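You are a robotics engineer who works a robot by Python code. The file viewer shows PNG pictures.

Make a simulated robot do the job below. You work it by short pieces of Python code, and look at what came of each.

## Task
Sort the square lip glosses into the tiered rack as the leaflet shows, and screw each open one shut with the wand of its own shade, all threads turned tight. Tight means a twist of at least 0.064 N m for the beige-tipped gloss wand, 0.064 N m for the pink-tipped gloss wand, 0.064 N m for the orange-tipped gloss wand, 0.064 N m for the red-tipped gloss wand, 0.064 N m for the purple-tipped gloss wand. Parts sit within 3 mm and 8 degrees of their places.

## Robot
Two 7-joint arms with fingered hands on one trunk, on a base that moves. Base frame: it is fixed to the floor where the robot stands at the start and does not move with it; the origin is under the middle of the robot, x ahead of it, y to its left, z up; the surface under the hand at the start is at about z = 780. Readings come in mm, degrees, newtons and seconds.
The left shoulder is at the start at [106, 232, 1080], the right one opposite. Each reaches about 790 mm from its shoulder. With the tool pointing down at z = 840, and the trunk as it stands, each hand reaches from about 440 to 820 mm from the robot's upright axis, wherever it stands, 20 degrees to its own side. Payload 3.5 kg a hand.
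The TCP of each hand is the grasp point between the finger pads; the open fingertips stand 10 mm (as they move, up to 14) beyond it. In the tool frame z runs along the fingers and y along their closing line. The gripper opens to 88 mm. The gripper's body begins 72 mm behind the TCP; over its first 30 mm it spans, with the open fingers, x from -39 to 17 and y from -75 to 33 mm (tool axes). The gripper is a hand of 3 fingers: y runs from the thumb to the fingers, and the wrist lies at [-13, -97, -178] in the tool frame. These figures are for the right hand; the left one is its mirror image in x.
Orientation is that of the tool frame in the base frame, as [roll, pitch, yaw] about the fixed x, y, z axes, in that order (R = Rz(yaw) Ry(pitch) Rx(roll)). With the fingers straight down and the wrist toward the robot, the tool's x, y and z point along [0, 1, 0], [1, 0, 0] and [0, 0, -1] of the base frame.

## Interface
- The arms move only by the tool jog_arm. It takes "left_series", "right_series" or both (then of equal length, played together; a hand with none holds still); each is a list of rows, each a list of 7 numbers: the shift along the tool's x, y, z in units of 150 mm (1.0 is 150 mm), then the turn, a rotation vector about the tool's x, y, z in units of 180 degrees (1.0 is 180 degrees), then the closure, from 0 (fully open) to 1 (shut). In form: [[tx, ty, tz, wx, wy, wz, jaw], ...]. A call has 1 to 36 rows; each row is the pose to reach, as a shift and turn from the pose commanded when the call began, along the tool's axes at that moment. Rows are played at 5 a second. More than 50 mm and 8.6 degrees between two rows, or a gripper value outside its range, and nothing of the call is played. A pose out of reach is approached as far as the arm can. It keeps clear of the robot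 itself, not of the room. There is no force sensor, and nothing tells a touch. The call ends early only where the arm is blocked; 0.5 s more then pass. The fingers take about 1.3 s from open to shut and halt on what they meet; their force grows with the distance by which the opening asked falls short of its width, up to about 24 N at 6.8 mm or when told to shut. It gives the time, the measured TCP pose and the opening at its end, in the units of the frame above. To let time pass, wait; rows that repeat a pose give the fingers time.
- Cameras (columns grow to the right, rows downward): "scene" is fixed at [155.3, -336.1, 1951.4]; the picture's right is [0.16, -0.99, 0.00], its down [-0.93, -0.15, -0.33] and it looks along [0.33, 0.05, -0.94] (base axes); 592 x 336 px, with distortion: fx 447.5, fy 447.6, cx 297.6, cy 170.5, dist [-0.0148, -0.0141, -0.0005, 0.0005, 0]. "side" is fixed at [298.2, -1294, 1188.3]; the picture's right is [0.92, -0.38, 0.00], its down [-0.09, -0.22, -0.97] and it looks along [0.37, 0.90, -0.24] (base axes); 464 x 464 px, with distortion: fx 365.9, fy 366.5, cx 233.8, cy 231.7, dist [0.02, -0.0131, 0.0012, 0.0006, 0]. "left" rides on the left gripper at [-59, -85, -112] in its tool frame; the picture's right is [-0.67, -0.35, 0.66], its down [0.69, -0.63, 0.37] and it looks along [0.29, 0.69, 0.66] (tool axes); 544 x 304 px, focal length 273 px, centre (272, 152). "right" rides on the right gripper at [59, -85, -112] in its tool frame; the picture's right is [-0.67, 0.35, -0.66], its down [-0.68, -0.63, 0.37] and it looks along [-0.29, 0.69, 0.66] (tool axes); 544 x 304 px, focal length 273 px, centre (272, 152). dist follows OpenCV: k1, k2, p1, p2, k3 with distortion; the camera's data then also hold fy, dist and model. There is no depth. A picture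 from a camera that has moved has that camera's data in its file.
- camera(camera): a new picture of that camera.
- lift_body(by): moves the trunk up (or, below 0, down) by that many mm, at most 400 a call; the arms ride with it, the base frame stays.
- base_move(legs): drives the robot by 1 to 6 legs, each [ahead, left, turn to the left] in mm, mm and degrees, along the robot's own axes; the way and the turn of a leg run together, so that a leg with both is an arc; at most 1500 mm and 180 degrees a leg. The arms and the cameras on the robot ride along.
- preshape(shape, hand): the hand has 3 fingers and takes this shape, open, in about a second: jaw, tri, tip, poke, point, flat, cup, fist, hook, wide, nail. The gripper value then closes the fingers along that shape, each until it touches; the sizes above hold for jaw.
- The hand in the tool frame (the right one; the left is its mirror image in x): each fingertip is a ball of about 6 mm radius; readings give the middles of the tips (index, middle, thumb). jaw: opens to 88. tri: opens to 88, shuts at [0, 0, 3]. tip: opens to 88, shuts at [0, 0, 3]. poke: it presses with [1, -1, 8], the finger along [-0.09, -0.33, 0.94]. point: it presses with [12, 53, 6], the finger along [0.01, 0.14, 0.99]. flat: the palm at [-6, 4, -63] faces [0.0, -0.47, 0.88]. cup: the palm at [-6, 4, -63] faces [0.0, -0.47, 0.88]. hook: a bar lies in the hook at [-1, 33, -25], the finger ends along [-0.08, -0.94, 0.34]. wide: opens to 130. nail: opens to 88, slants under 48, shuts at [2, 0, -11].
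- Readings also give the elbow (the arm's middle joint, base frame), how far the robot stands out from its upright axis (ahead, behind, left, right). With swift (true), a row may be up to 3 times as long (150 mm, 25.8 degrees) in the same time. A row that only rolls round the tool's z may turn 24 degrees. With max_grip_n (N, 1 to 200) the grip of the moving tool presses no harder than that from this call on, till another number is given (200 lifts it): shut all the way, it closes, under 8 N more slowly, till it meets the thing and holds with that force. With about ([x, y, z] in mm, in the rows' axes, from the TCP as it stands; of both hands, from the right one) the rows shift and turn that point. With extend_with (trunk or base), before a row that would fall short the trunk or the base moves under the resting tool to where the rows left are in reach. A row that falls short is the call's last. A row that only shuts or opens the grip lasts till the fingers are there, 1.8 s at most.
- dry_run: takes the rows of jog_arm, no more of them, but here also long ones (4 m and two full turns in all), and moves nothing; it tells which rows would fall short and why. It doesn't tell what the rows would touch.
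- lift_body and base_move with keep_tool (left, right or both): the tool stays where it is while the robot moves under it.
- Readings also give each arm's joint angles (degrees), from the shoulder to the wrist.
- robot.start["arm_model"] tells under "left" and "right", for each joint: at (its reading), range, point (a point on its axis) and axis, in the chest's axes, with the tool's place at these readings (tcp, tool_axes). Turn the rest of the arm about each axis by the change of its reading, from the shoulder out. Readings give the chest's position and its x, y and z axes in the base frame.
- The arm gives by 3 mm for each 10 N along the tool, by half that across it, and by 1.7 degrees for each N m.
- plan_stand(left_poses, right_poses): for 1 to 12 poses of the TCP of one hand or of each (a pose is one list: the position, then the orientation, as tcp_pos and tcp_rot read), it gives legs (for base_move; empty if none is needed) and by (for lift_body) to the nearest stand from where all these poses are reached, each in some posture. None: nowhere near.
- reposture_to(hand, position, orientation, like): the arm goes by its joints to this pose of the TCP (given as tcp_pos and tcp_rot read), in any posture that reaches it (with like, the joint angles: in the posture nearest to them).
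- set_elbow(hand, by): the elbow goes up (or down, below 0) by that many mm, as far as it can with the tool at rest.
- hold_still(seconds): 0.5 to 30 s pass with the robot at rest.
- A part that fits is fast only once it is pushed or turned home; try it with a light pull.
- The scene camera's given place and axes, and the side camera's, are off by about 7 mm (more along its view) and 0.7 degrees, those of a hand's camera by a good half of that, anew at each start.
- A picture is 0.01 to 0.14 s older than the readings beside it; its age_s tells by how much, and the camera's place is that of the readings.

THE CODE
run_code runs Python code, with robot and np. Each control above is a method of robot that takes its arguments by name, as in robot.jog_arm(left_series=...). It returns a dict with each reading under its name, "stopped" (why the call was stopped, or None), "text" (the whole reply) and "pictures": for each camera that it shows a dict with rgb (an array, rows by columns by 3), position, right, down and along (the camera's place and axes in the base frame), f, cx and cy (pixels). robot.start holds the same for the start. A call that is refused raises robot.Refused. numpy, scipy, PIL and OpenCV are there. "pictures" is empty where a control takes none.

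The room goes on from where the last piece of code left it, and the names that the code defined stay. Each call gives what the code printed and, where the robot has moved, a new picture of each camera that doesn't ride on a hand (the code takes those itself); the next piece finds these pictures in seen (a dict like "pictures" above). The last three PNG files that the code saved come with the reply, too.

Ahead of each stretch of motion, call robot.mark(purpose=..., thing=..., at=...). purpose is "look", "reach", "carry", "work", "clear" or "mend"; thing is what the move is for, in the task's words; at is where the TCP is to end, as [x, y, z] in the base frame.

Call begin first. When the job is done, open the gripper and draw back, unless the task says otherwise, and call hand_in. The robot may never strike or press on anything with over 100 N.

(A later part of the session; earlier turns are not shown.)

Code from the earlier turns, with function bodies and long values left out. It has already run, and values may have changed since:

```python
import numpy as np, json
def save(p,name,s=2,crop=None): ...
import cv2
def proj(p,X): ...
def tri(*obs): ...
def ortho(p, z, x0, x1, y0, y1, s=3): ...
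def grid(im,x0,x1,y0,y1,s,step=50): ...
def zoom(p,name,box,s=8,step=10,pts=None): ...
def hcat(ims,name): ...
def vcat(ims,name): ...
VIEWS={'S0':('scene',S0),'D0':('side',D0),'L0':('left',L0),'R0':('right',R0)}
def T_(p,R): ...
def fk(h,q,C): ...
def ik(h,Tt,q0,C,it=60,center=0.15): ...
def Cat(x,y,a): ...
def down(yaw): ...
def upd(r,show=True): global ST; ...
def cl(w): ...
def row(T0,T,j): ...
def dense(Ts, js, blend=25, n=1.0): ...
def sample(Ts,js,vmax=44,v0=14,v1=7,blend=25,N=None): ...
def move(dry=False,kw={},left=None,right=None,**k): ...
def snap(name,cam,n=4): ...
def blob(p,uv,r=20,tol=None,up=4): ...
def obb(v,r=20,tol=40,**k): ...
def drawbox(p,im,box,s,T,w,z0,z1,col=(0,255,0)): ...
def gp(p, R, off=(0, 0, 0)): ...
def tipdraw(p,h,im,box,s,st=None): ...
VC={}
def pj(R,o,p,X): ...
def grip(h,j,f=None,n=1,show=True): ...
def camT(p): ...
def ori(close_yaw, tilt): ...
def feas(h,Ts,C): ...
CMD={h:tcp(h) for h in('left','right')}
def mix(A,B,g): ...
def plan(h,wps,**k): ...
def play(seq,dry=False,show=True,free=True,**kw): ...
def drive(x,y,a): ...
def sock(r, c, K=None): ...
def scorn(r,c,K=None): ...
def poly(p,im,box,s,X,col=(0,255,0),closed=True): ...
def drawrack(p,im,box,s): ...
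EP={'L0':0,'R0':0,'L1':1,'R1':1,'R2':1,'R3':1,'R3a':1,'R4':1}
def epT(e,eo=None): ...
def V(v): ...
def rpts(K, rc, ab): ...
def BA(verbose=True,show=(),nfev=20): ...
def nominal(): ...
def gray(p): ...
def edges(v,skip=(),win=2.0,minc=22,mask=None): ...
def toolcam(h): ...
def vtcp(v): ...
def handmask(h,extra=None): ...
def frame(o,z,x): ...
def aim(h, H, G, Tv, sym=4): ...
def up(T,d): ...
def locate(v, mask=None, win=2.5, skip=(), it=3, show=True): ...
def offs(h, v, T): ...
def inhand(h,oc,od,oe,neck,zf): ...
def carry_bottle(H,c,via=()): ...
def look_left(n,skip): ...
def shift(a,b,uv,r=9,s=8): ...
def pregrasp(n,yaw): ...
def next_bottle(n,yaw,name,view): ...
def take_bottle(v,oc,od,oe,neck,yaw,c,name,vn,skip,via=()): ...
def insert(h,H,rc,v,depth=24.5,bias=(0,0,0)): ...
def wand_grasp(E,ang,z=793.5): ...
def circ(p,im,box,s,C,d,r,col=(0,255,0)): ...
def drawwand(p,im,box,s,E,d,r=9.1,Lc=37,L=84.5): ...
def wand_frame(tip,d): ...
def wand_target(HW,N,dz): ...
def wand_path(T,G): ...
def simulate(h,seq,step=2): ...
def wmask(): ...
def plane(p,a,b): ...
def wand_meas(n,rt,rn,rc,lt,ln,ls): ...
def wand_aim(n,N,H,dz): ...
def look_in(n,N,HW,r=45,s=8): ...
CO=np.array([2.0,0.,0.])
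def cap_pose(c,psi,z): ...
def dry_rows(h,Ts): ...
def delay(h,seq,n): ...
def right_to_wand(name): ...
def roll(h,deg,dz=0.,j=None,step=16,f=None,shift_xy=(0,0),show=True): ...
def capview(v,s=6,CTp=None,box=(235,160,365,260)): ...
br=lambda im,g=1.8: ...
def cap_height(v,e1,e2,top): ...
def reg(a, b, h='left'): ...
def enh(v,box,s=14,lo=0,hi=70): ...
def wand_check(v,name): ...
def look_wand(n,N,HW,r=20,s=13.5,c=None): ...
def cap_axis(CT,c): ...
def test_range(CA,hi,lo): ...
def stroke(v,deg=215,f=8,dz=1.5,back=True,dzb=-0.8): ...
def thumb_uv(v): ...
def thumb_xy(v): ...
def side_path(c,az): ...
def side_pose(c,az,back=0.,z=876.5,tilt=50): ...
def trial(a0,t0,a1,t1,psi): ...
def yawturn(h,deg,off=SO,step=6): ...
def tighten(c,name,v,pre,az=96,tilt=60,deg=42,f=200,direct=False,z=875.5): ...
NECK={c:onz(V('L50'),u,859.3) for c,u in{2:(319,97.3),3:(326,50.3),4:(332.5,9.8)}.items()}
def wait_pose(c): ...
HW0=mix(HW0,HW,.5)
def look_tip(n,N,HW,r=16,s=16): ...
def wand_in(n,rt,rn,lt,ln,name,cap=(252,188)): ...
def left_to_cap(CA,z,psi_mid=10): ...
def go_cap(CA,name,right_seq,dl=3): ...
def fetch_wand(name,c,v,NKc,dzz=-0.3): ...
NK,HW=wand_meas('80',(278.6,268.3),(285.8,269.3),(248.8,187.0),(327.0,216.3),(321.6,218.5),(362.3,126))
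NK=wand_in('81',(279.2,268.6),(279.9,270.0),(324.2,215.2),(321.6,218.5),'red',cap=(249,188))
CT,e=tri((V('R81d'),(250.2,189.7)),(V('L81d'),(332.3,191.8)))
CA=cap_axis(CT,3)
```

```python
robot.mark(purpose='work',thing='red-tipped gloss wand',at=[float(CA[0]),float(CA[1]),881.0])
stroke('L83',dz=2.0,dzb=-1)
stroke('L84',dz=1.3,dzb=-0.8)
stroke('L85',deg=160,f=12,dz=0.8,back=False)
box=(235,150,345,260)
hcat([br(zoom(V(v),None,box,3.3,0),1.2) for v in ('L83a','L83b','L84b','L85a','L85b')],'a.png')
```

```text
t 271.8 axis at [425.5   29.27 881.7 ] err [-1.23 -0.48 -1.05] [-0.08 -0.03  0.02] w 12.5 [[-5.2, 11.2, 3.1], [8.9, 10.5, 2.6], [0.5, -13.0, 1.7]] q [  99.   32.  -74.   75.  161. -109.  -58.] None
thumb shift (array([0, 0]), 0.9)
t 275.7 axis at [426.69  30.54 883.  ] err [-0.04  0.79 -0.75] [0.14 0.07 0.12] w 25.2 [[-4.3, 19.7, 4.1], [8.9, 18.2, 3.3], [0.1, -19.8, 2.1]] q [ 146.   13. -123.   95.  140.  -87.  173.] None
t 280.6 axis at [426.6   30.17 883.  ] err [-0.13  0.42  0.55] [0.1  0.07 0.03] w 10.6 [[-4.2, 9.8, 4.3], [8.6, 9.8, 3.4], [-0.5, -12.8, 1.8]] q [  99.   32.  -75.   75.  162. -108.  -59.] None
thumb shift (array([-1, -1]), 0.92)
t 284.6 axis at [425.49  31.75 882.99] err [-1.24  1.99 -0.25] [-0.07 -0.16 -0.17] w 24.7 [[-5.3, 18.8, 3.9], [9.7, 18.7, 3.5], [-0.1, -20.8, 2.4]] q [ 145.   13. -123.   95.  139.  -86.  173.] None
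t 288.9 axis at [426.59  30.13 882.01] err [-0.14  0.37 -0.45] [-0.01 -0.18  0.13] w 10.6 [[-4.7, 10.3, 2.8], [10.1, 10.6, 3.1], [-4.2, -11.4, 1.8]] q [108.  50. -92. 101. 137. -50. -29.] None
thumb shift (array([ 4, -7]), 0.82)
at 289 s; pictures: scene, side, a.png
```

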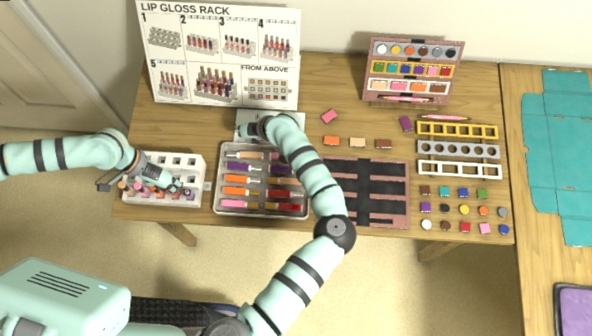

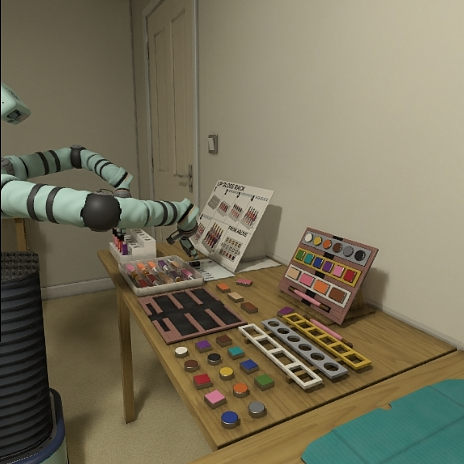

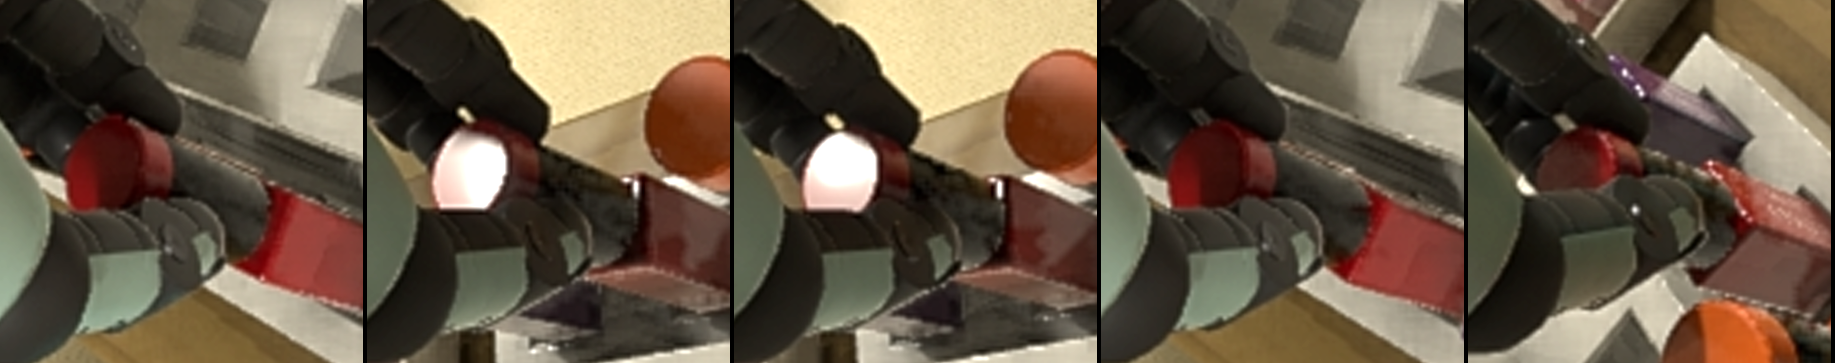

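```python
c=np.array([426.9,29.7,0.])
grip('left',cl(30))
print(tighten(c,'red','L86',pre=[up(CMD['left'],22),cap_pose(c+[0,10,0],-60,915)]))
```

```text
left w 29.6 [[-5.4, 20.9, 3.5], [10.0, 21.1, 3.4], [-0.7, -21.9, 2.2]] [425.1  32.4 883.5] None
25 rows; every row is in reach
left fingertips at the last pose, as now bent (base frame): [[443.0, 16.0, 881.0], [447.0, 23.0, 869.0], [408.0, 41.0, 879.0]]
left t 294.8 n 20 pos [425.5  32.6 879.1] err [-1.02  0.97 -0.19] [ 0.12 -0.08  0.  ] w 29.4 q [ 62.  56. -64. 132.  24. -57. 151.] elb [221. 449. 962.]
L86a edges 8 rms 0.53 d [-0.07 -0.01  0.01] [-0.02  0.39  0.02] tcp [426.44  32.26 879.08]
off centre [-0.07  0.64 -0.21]
left w 11.3 [[-5.1, 10.9, 2.9], [9.5, 11.0, 1.6], [-0.4, -13.3, 2.1]] [426.4  31.  880.9] None
left t 299.1 n 7 pos [429.6  31.9 879.6] err [1.95 0.26 0.36] [-0.11 -0.14  0.47] w 11.0 q [ 104.   57. -110.  105.   27.   23.  115.] elb [ 279.  410. 1122.]
[[-5.8, 8.8, 1.4], [8.3, 8.7, 1.5], [-3.3, -15.0, 2.6]]
left w 30.2 [[-4.6, 21.3, 3.1], [9.0, 20.8, 3.3], [-0.1, -22.4, 2.4]] [428.1  32.4 880.4] None
(array([ 0.39, -0.05,  0.18, -1.12, -1.1 ,  0.69]), 377, 0.06555491491337762) twist 0.25032811691126616
True
at 301 s; pictures: scene, side, a.png
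```

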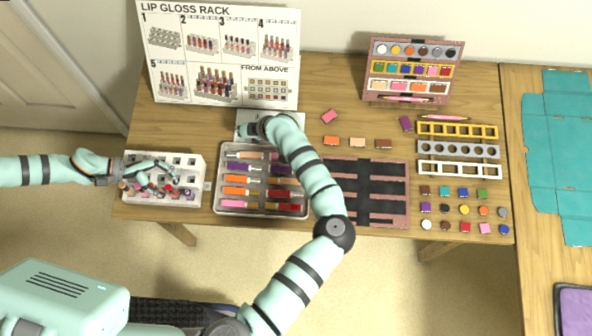

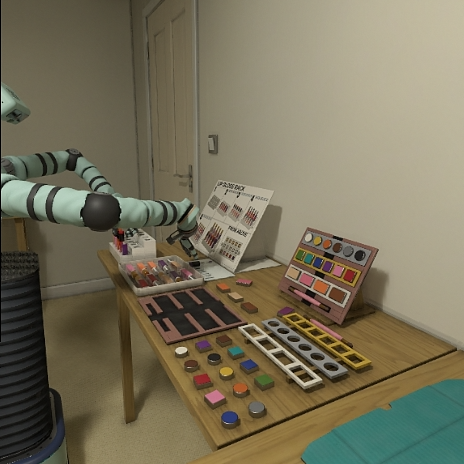

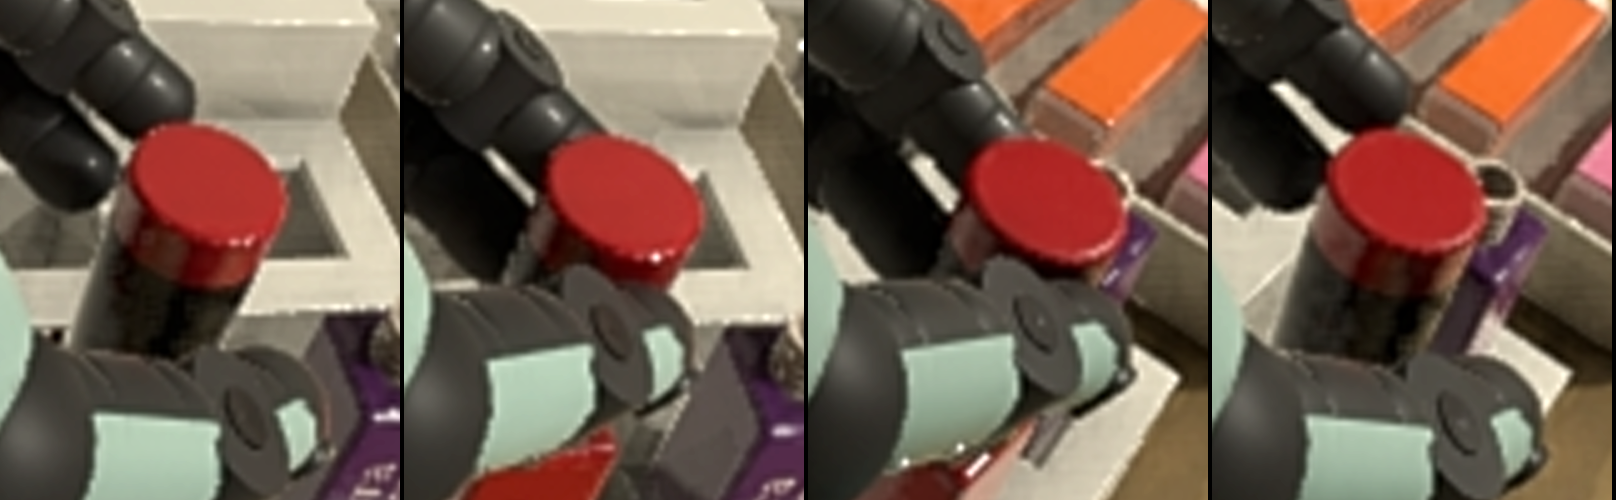

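```python
NK=NECK[4]
fetch_wand('purple',4,'R82',NK)
look_wand('87',NK,HW0,c=4)
hcat([br(zoom(V('R87'),None,(180,130,380,300),4.5),1.3),br(zoom(V('L87'),None,(230,90,430,260),4.5),1.3)],'b.png')
```

```text
right t 303.0 n 5 pos [ 639.7 -138.6  796.8] err [0.25 1.37 0.27] [0.09 0.06 0.07] w 29.8 q [ 77.  57. -67.  72. 127. -51. -69.] elb [ 340. -384. 1022.]
left t 303.0 n 5 pos [435.5  49.6 918.8] err [ 0.55  1.15 -0.  ] [-0.   -0.27  0.14] w 30.9 q [ 115.   64. -114.  114.   32.    8.  123.] elb [ 254.  421. 1173.]
right w 9.6 [[5.3, 11.4, 3.4], [-9.7, 10.4, 4.4], [1.2, -14.4, 3.3]] [ 638.6 -137.7  796.7] None
right t 309.9 n 20 pos [432.  -14.1 940.9] err [-0.7   0.32  0.95] [ 0.04 -0.1   0.29] w 8.7 q [ 136.   65. -141.  135.  138.   39.   25.] elb [ 302. -365. 1241.]
few edges 0
[[5.3, 11.4, 3.4], [-10.5, 10.5, 3.2], [-0.1, -14.4, 3.0]]
at 310 s; pictures: scene, side, a.png, b.png
```

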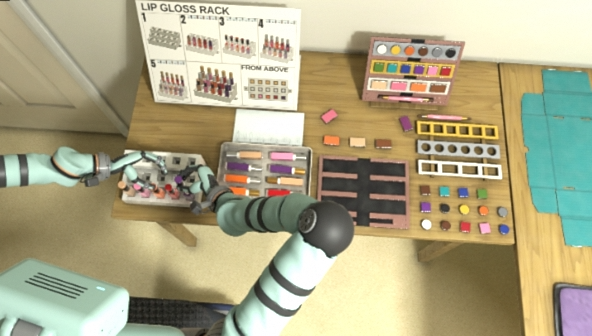

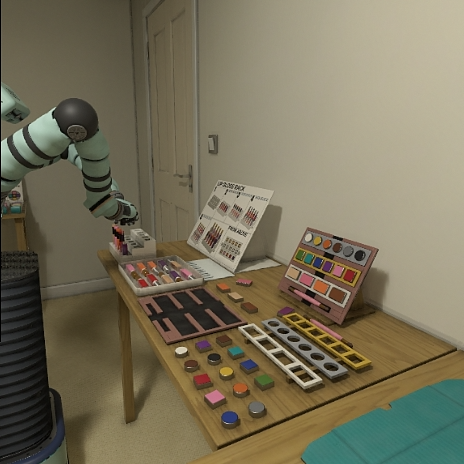

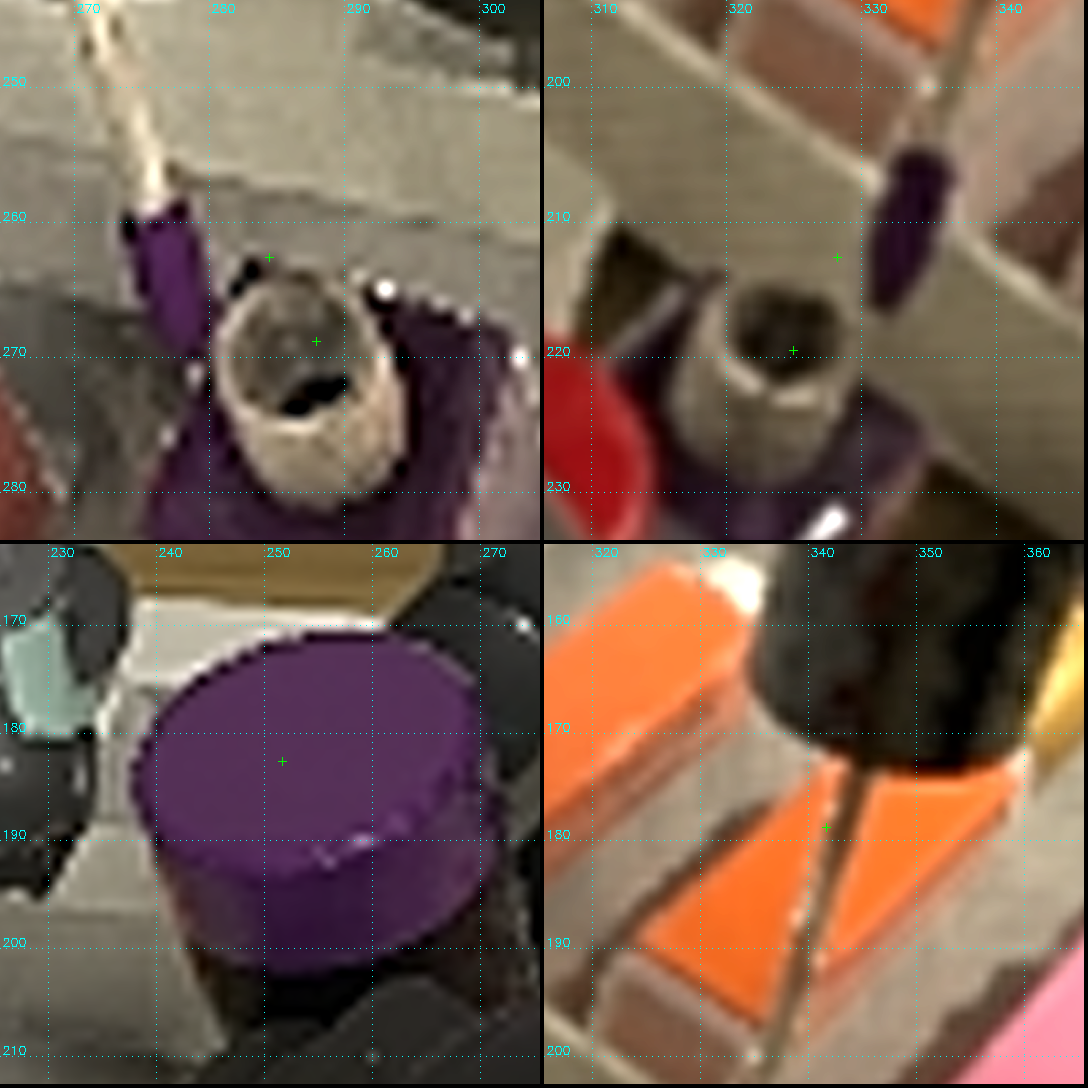

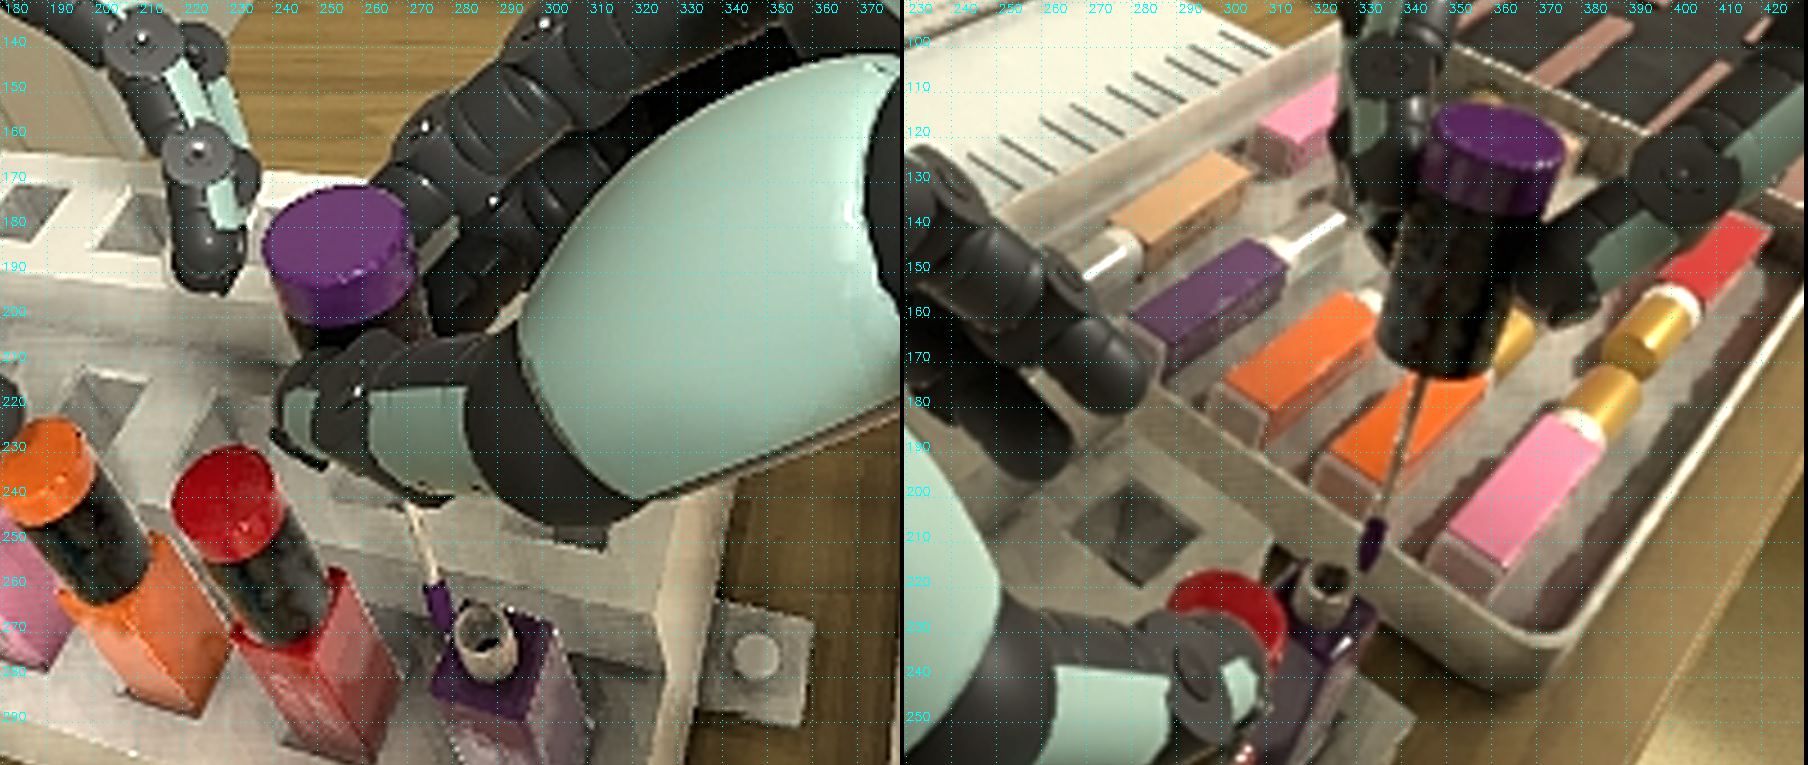

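```python
NK,HW=wand_meas('87',(278.4,269.3),(286.2,269.3),(254.0,182.0),(331.6,216.2),(324.5,218.3),(361.2,120.2))
robot.mark(purpose='carry',thing='purple-tipped gloss wand',at=up(wand_aim('87',NK,HW,4.5),-54)[:3,3].tolist())
move(right=[wand_aim('87',NK,HW,4.5)],kw=dict(free=False))
look_tip('88',NK,HW)
```

```text
neck [431.64  -9.58 860.52] [0.9, 0.9] tip-neck [-5.5   1.51  9.55] [1.1, 1.1] dir [-4.85  2.12] tip in hand [-56.29  -3.45  41.87] top px [[254.75 180.09]] top in hand [13.38  0.76 -4.87]
right t 310.9 n 3 pos [432.9 -15.5 934.9] err [ 0.83 -2.24 -0.69] [-0.06  0.15 -0.28] w 8.6 q [ 136.   64. -142.  136.  140.   46.   15.] elb [ 306. -364. 1244.]
[[5.3, 11.4, 3.4], [-10.5, 10.5, 3.2], [-0.1, -14.4, 3.0]]
at 311 s; pictures: scene, side, a.png
```

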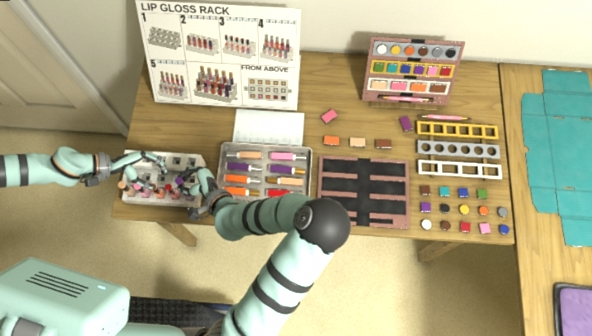

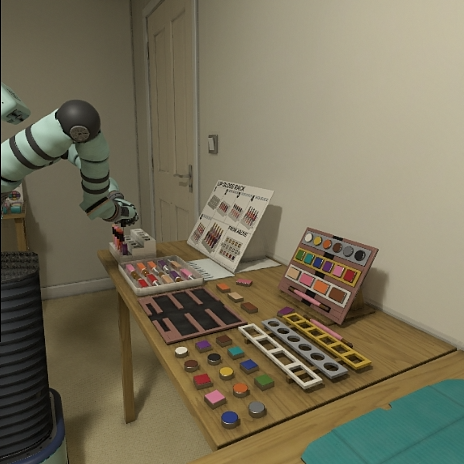

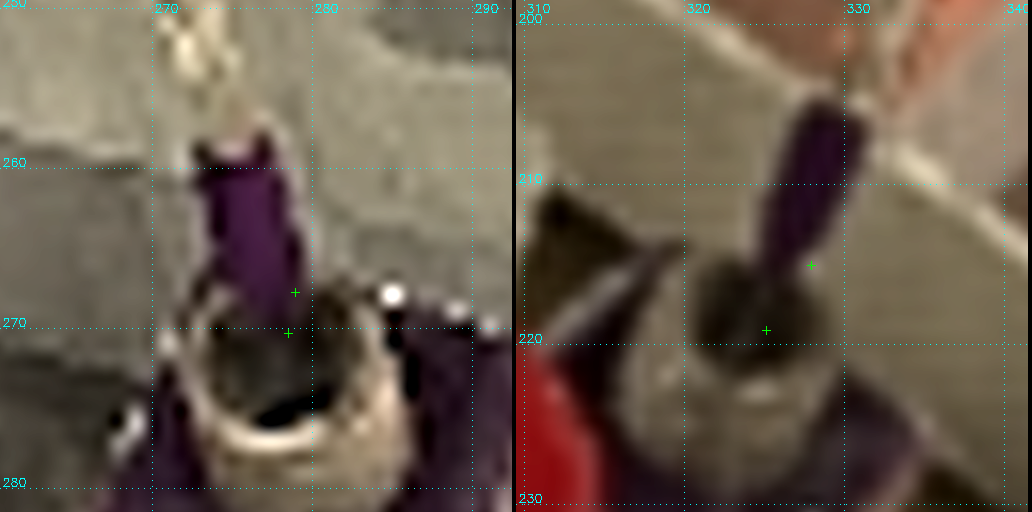

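```python
NK=wand_in('88',(277.4,268.8),(278.0,271.6),(325.6,215.8),(324.5,218.3),'purple',cap=(254,183))
```

```text
tip-neck [ 0.04 -0.05  3.38] [431.64  -9.56 860.4 ]
right t 312.0 n 3 pos [434.  -14.8 915.5] err [ 1.97 -1.3  -0.71] [ 0.04  0.16 -0.28] w 8.6 q [ 130.   64. -138.  136.  139.   47.   12.] elb [ 321. -366. 1220.]
cap shift (array([0, 0]), 0.76)
right t 313.5 n 5 pos [432.2 -15.4 881.2] err [ 0.17 -1.4  -0.51] [ 0.04  0.16 -0.28] w 8.7 q [ 122.   64. -134.  134.  137.   49.    7.] elb [ 332. -367. 1182.]
cap shift (array([0, 0]), 0.74)
right w 32.1 [[5.2, 21.1, 4.1], [-9.7, 22.4, 4.3], [-0.6, -22.7, 1.7]] [432.2 -15.3 881.3] None
tip-neck [  1.53  -1.36 -49.52] [[5.2, 21.1, 4.1], [-9.7, 22.4, 4.3], [-0.6, -22.7, 1.7]]
at 315 s; pictures: scene, side, a.png
```

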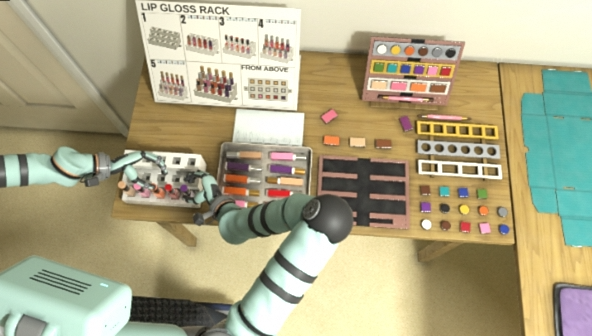

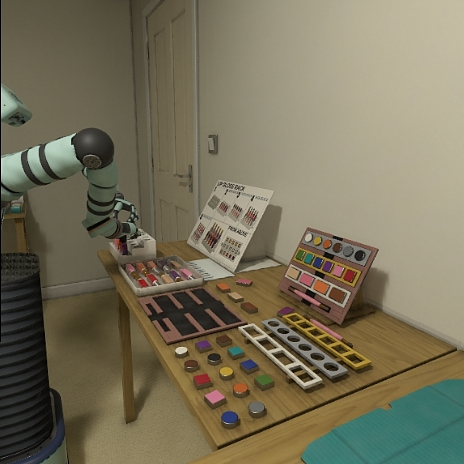

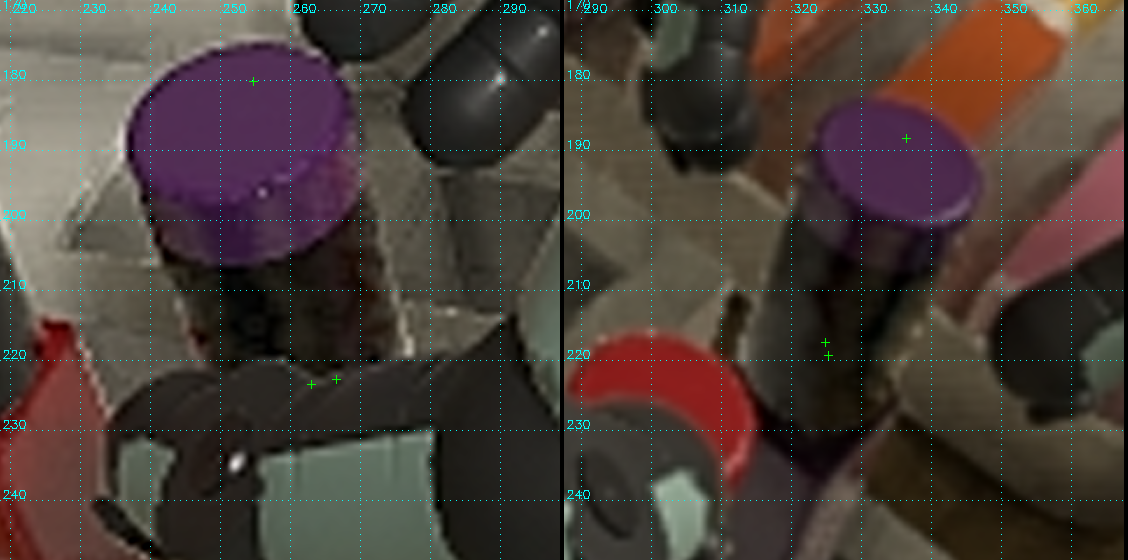

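```python
CT,e=tri((V('R88d'),(252.6,186.2)),(V('L88d'),(335.4,191.5)));print(CT,e,sock(0,4)[:3,3])
for v,(cam,p) in VIEWS.items():
    if cam in('left','right'):
        q=V(v);P=np.array([[x,y,800] for x in(440,520,600) for y in(-80,-190,-300)],float)
        d=(P-q['position'])@q['along'];uv=proj(q,P);ok=(d>10)&(uv[:,0]>0)&(uv[:,0]<544)&(uv[:,1]>0)&(uv[:,1]<304)
        if ok.sum()>=7 and v[-1].isdigit(): print(v,ok.sum(),np.round(q['position']),np.round(q['along'],2),v in VC, v in EP)
```

```text
[432.04 -10.2  892.03] [0.7, 0.7] [430.93 -10.17 813.33]
R0 7 [ 372. -258. 1211.] [ 0.7  -0.28 -0.66] True True
L44 7 [426. 259. 993.] [-0.25 -0.71 -0.66] True False
L59_3 9 [341. 184. 995.] [ 0.41 -0.63 -0.66] False False
L59_4 9 [388. 214. 993.] [ 0.04 -0.75 -0.66] False False
L62 9 [350. 238. 986.] [ 0.56 -0.58 -0.58] True False
L63 9 [350. 238. 986.] [ 0.57 -0.58 -0.58] False False
L64 9 [386. 255. 985.] [ 0.33 -0.74 -0.58] False False
L65 9 [423. 259. 986.] [ 0.06 -0.81 -0.58] False False
L66 9 [421. 260. 986.] [ 0.06 -0.81 -0.59] False False
L71 9 [ 368.  209. 1037.] [ 0.51 -0.58 -0.63] True False
L72 9 [ 368.  209. 1037.] [ 0.51 -0.58 -0.63] True False
L80 9 [ 370.  169. 1038.] [ 0.51 -0.58 -0.63] True False
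L81 9 [ 370.  169. 1038.] [ 0.51 -0.58 -0.63] True False
L87 9 [ 376.  130. 1037.] [ 0.51 -0.58 -0.63] True False
L88 9 [ 376.  130. 1037.] [ 0.51 -0.58 -0.63] True False
at 315 s; pictures: none, as the robot has not moved
```

```python
print([v for v in VIEWS if v[0] in 'RS' and v[-1].isdigit()][:40])
def og(v,z,s=3.2,ext=(410,630,-330,-50)):
    p=V(v);im=grid(ortho(p,z,*ext,s),*ext,s,20);cv2.putText(im,v,(40,40),0,1,(0,0,255),2);return im
vcat([hcat([og('R0',800),og('R5',800)],None),hcat([og('R10',800),og('L87',800)],None)],'a.png')
```

```text
['S0', 'R0', 'R1', 'R2', 'R3', 'R4', 'R5', 'R6', 'R7', 'R8', 'R9', 'R10', 'R11', 'R12', 'R13', 'R30', 'R31', 'R32', 'R33', 'R34', 'R35', 'R51', 'R52', 'R53', 'R70', 'R71', 'R72', 'R74', 'R80', 'R81', 'R82', 'R87', 'R88']
at 315 s; pictures: a.png
```

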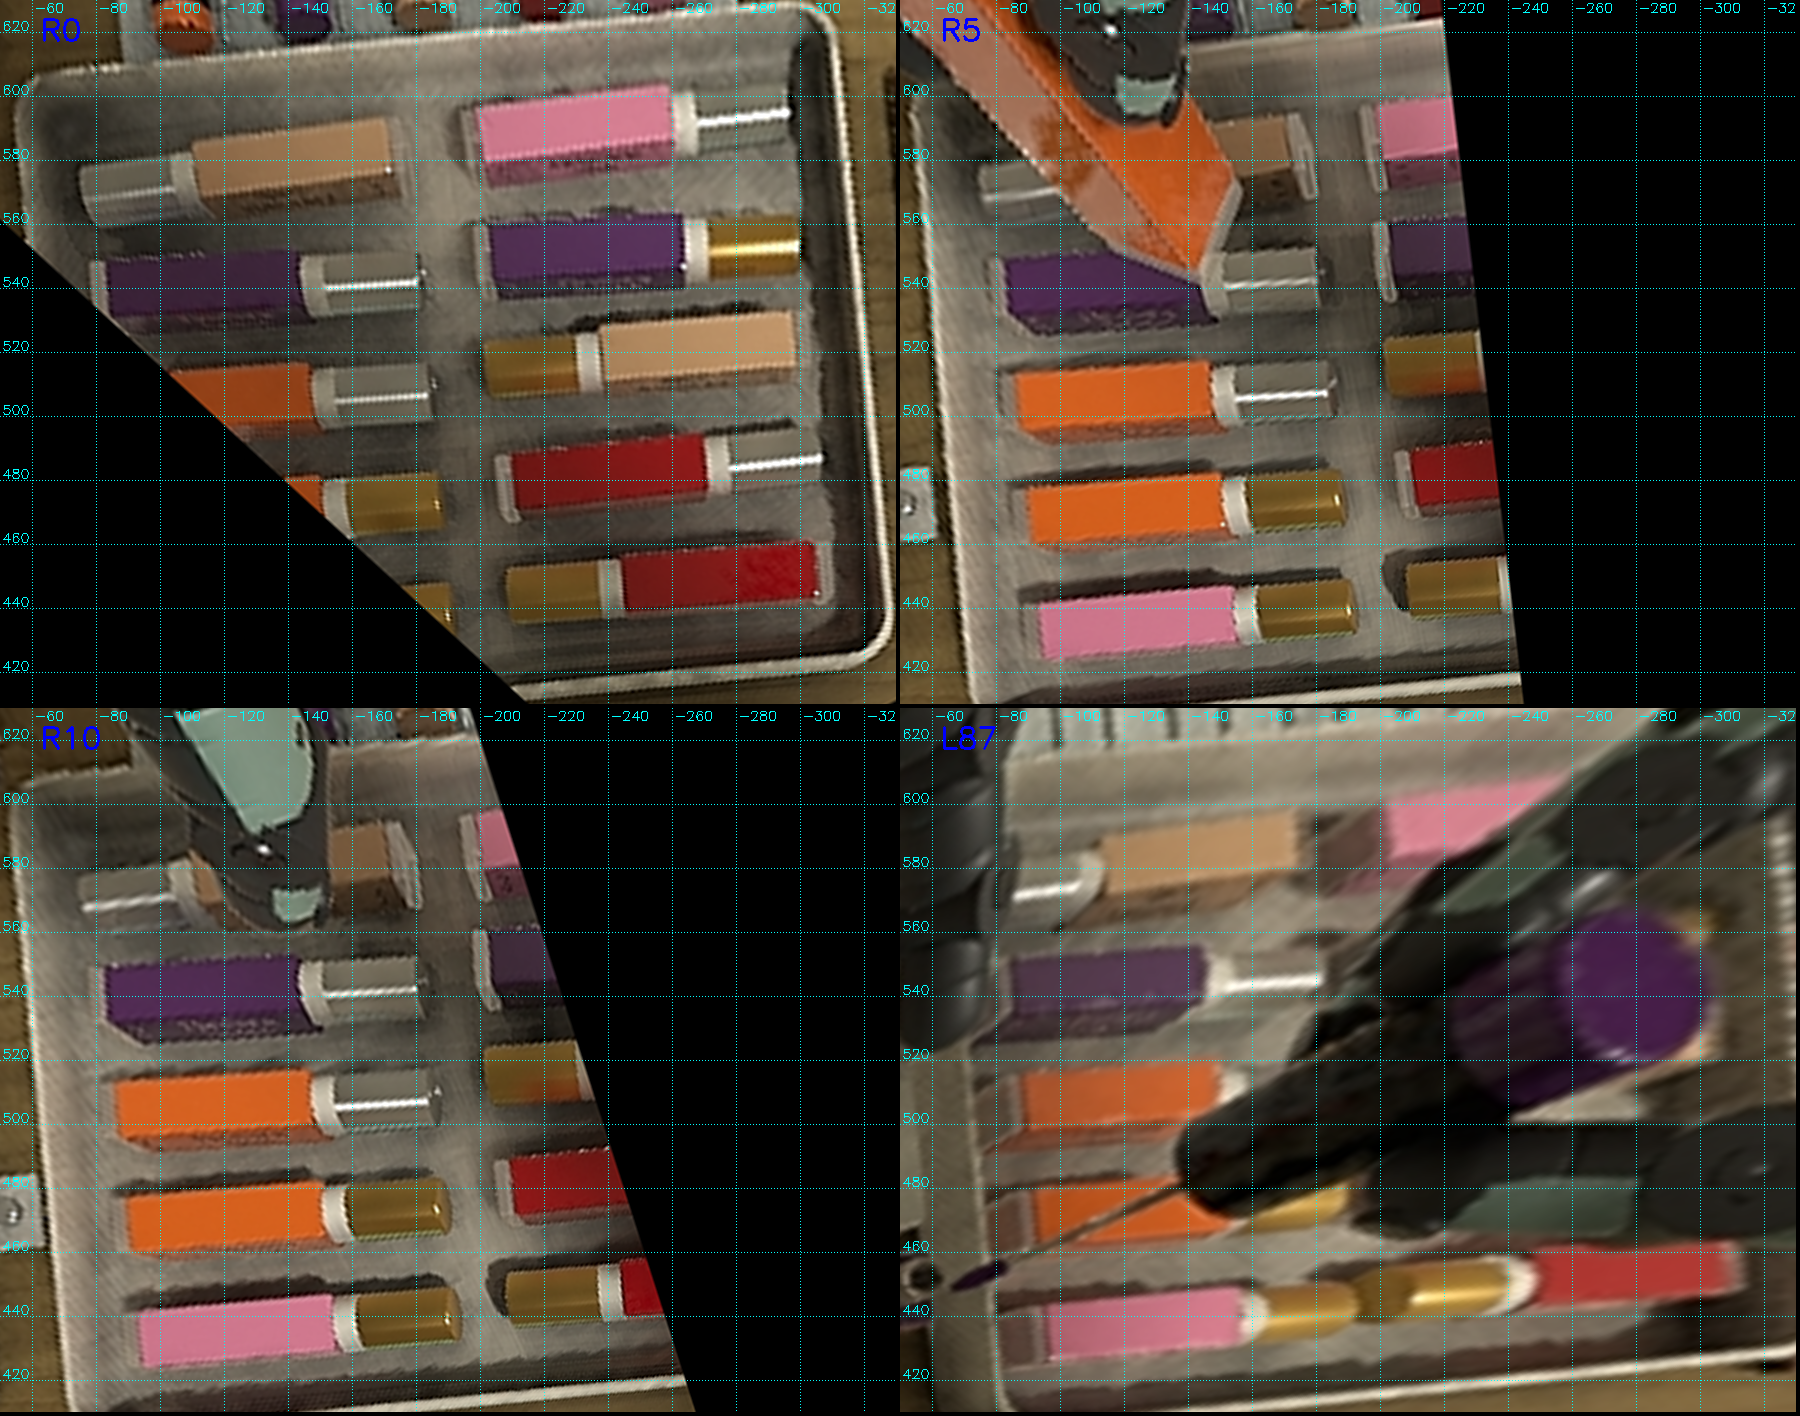

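```python
for v in('R0','R5','R10','L87','L17'): print(v,V(v)['position'])
vcat([hcat([br(zoom(V('R88d'),None,(200,100,400,290),4.5),1.5),br(zoom(V('L88d'),None,(270,70,470,260),4.5),1.5)],None)],'a.png')
vcat([hcat([og('R0',812),og('R5',812)],None),hcat([og('R10',812),og('L88d',812)],None)],'b.png')
```

```text
R0 [ 371.75 -257.61 1211.34]
R5 [ 396.65 -247.4  1105.25]
R10 [ 405.86 -268.98 1078.89]
L87 [ 376.15  130.22 1037.13]
L17 [528.61 -33.13 984.14]
at 315 s; pictures: a.png, b.png
```

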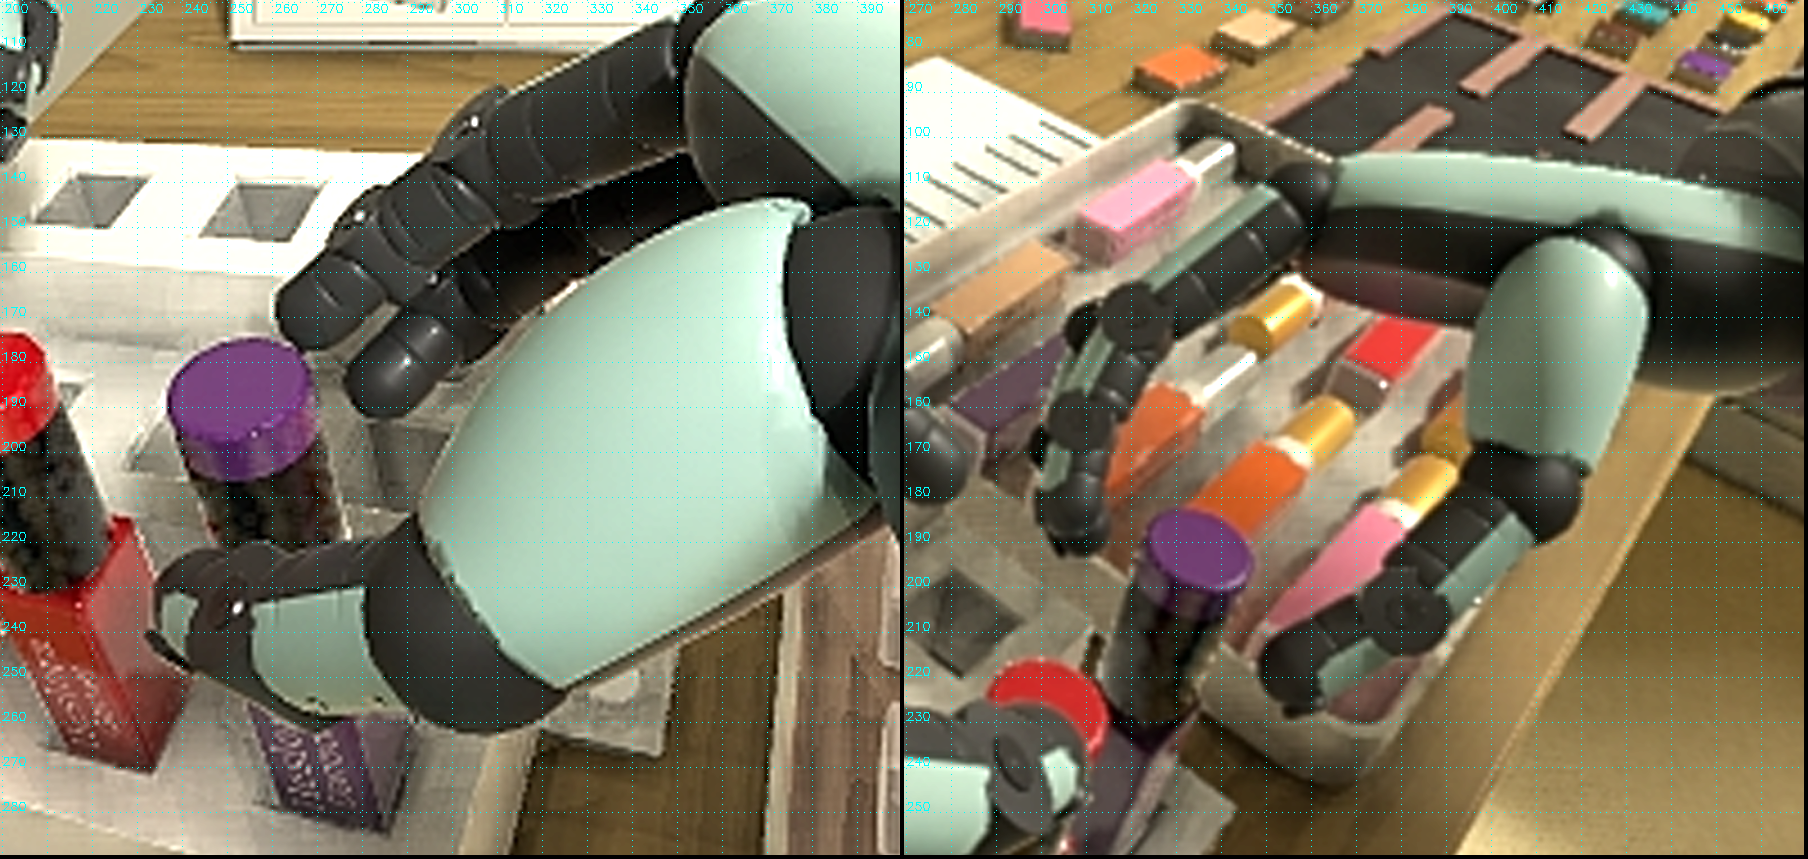

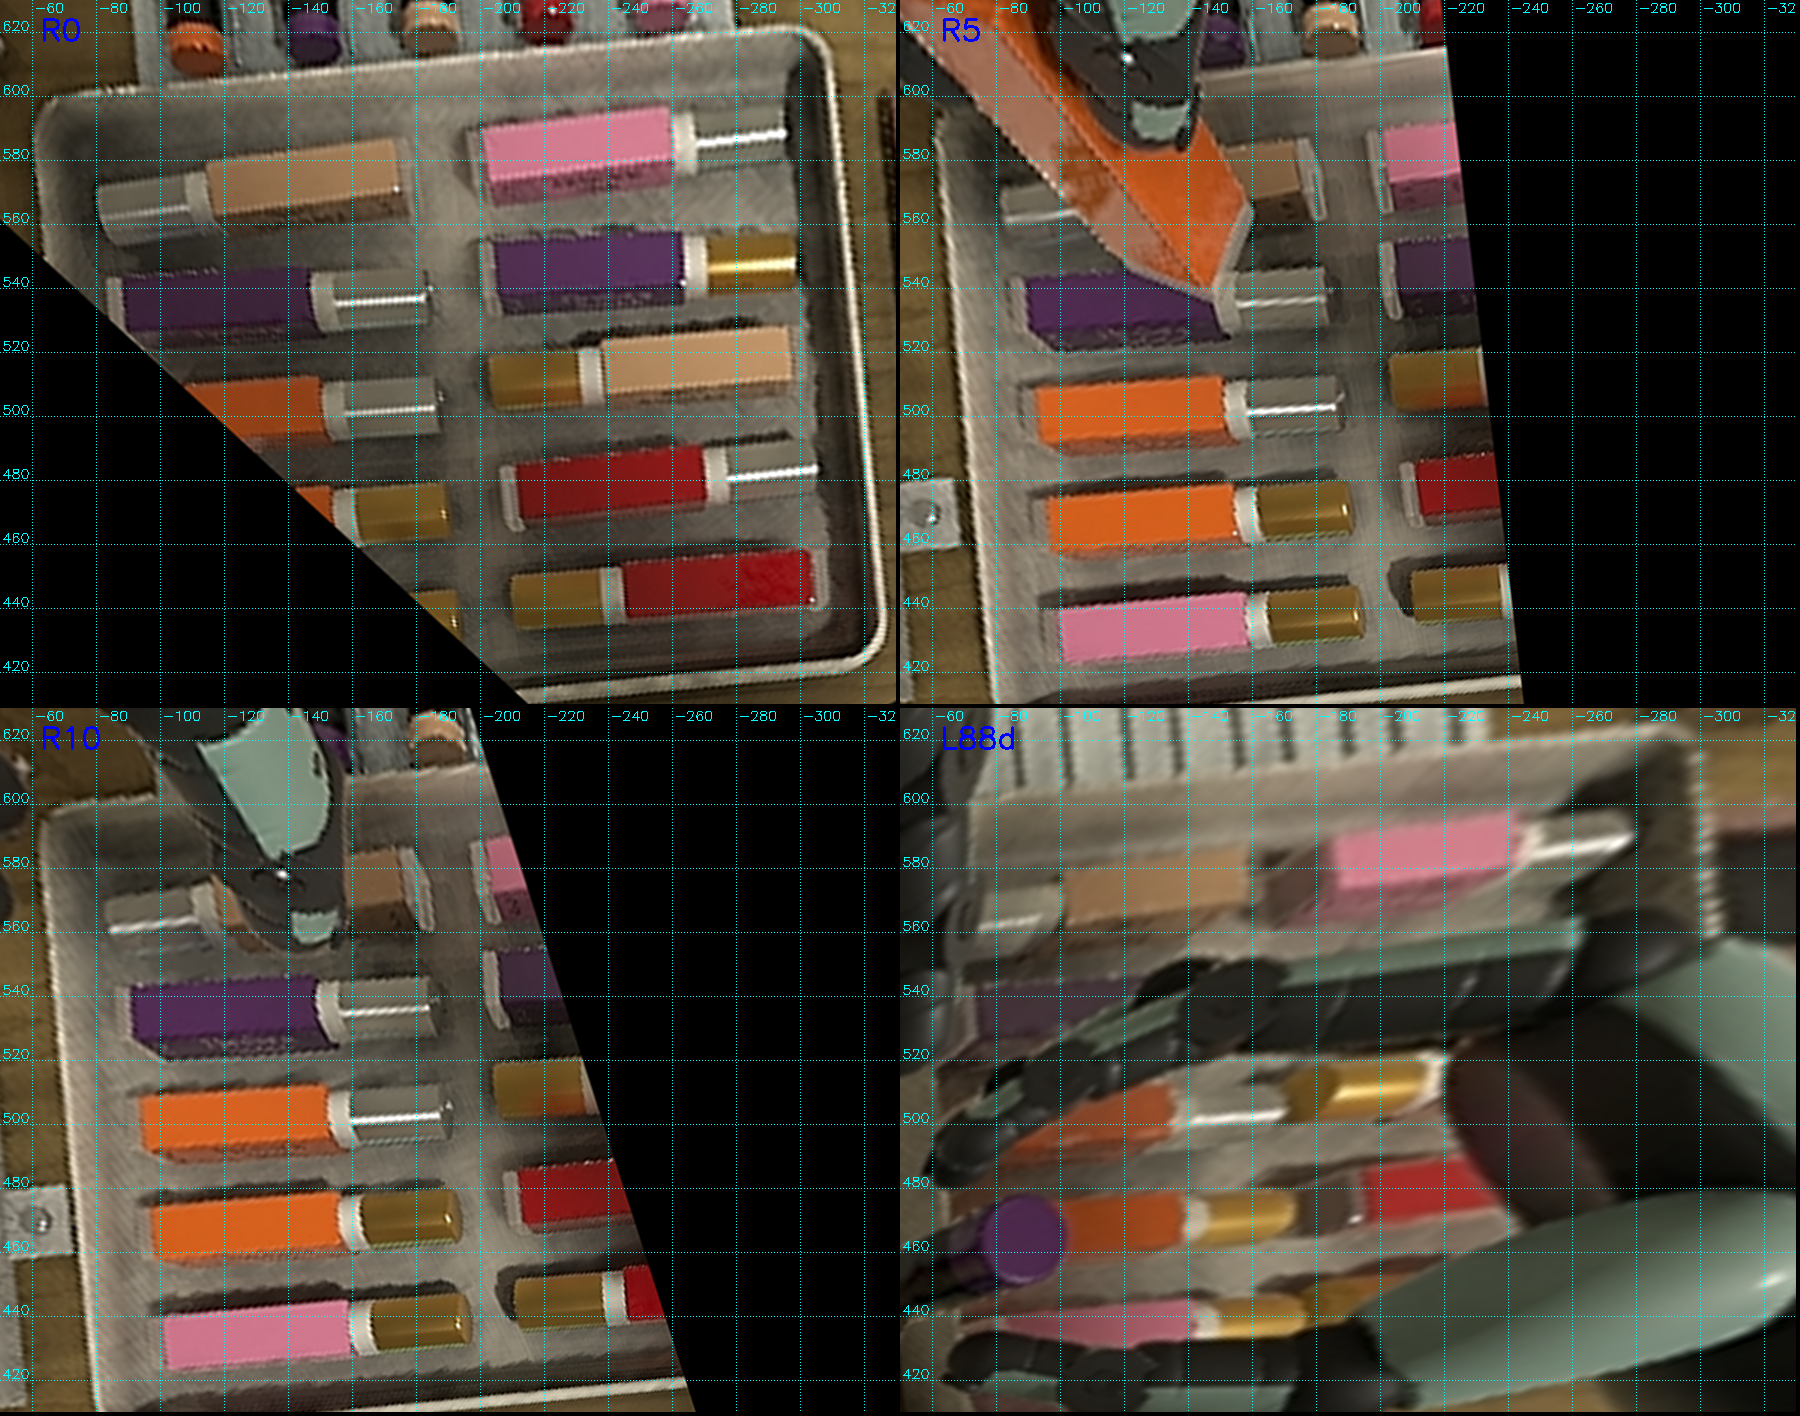

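```python
def rect(p,T,u0,u1,v0,v1,s,step=10):
    # picture of the plane z=0 of frame T: columns along x, rows along y
    us=np.arange(u0,u1,1/s);vs=np.arange(v0,v1,1/s);U,W=np.meshgrid(us,vs)
    P=np.stack([U.ravel(),W.ravel(),0*U.ravel()],1)@T[:3,:3].T+T[:3,3]
    uv=proj(p,P).astype(np.float32);im=cv2.remap(p['rgb'],uv[:,0].reshape(U.shape),uv[:,1].reshape(U.shape),cv2.INTER_CUBIC)
    im=br(im,1.3)
    if step:
        for u in np.arange(np.ceil(u0/step)*step,u1,step):
            c=min(int(round((u-u0)*s)),im.shape[1]-1);im[::5,c]=(0,255,255);cv2.putText(im,str(int(u)),(c+2,12),0,0.4,(0,255,255),1)
        for v in np.arange(np.ceil(v0/step)*step,v1,step):
            r=min(int(round((v-v0)*s)),im.shape[0]-1);im[r,::5]=(0,255,255);cv2.putText(im,str(int(v)),(2,r-2),0,0.4,(0,255,255),1)
    return im
Tt=vtcp('R88d');YZ=np.array([[0,0,1.],[1,0,0],[0,1,0]])
a=rect(V('L88d'),Tt@T_([0,0,0],YZ),-90,0,-130,20,6);b=rect(V('L88d'),Tt@T_([7,0,0],YZ),0,70,-130,20,6)
hcat([a,b],'a.png')
hcat([br(zoom(V('L88d'),None,(310,80,380,130),9),1.2),br(zoom(V('L87'),None,(320,190,400,250),9),1.2)],'b.png')
save(V('L17'),'c.png')
```

```text
at 315 s; pictures: a.png, b.png, c.png
```

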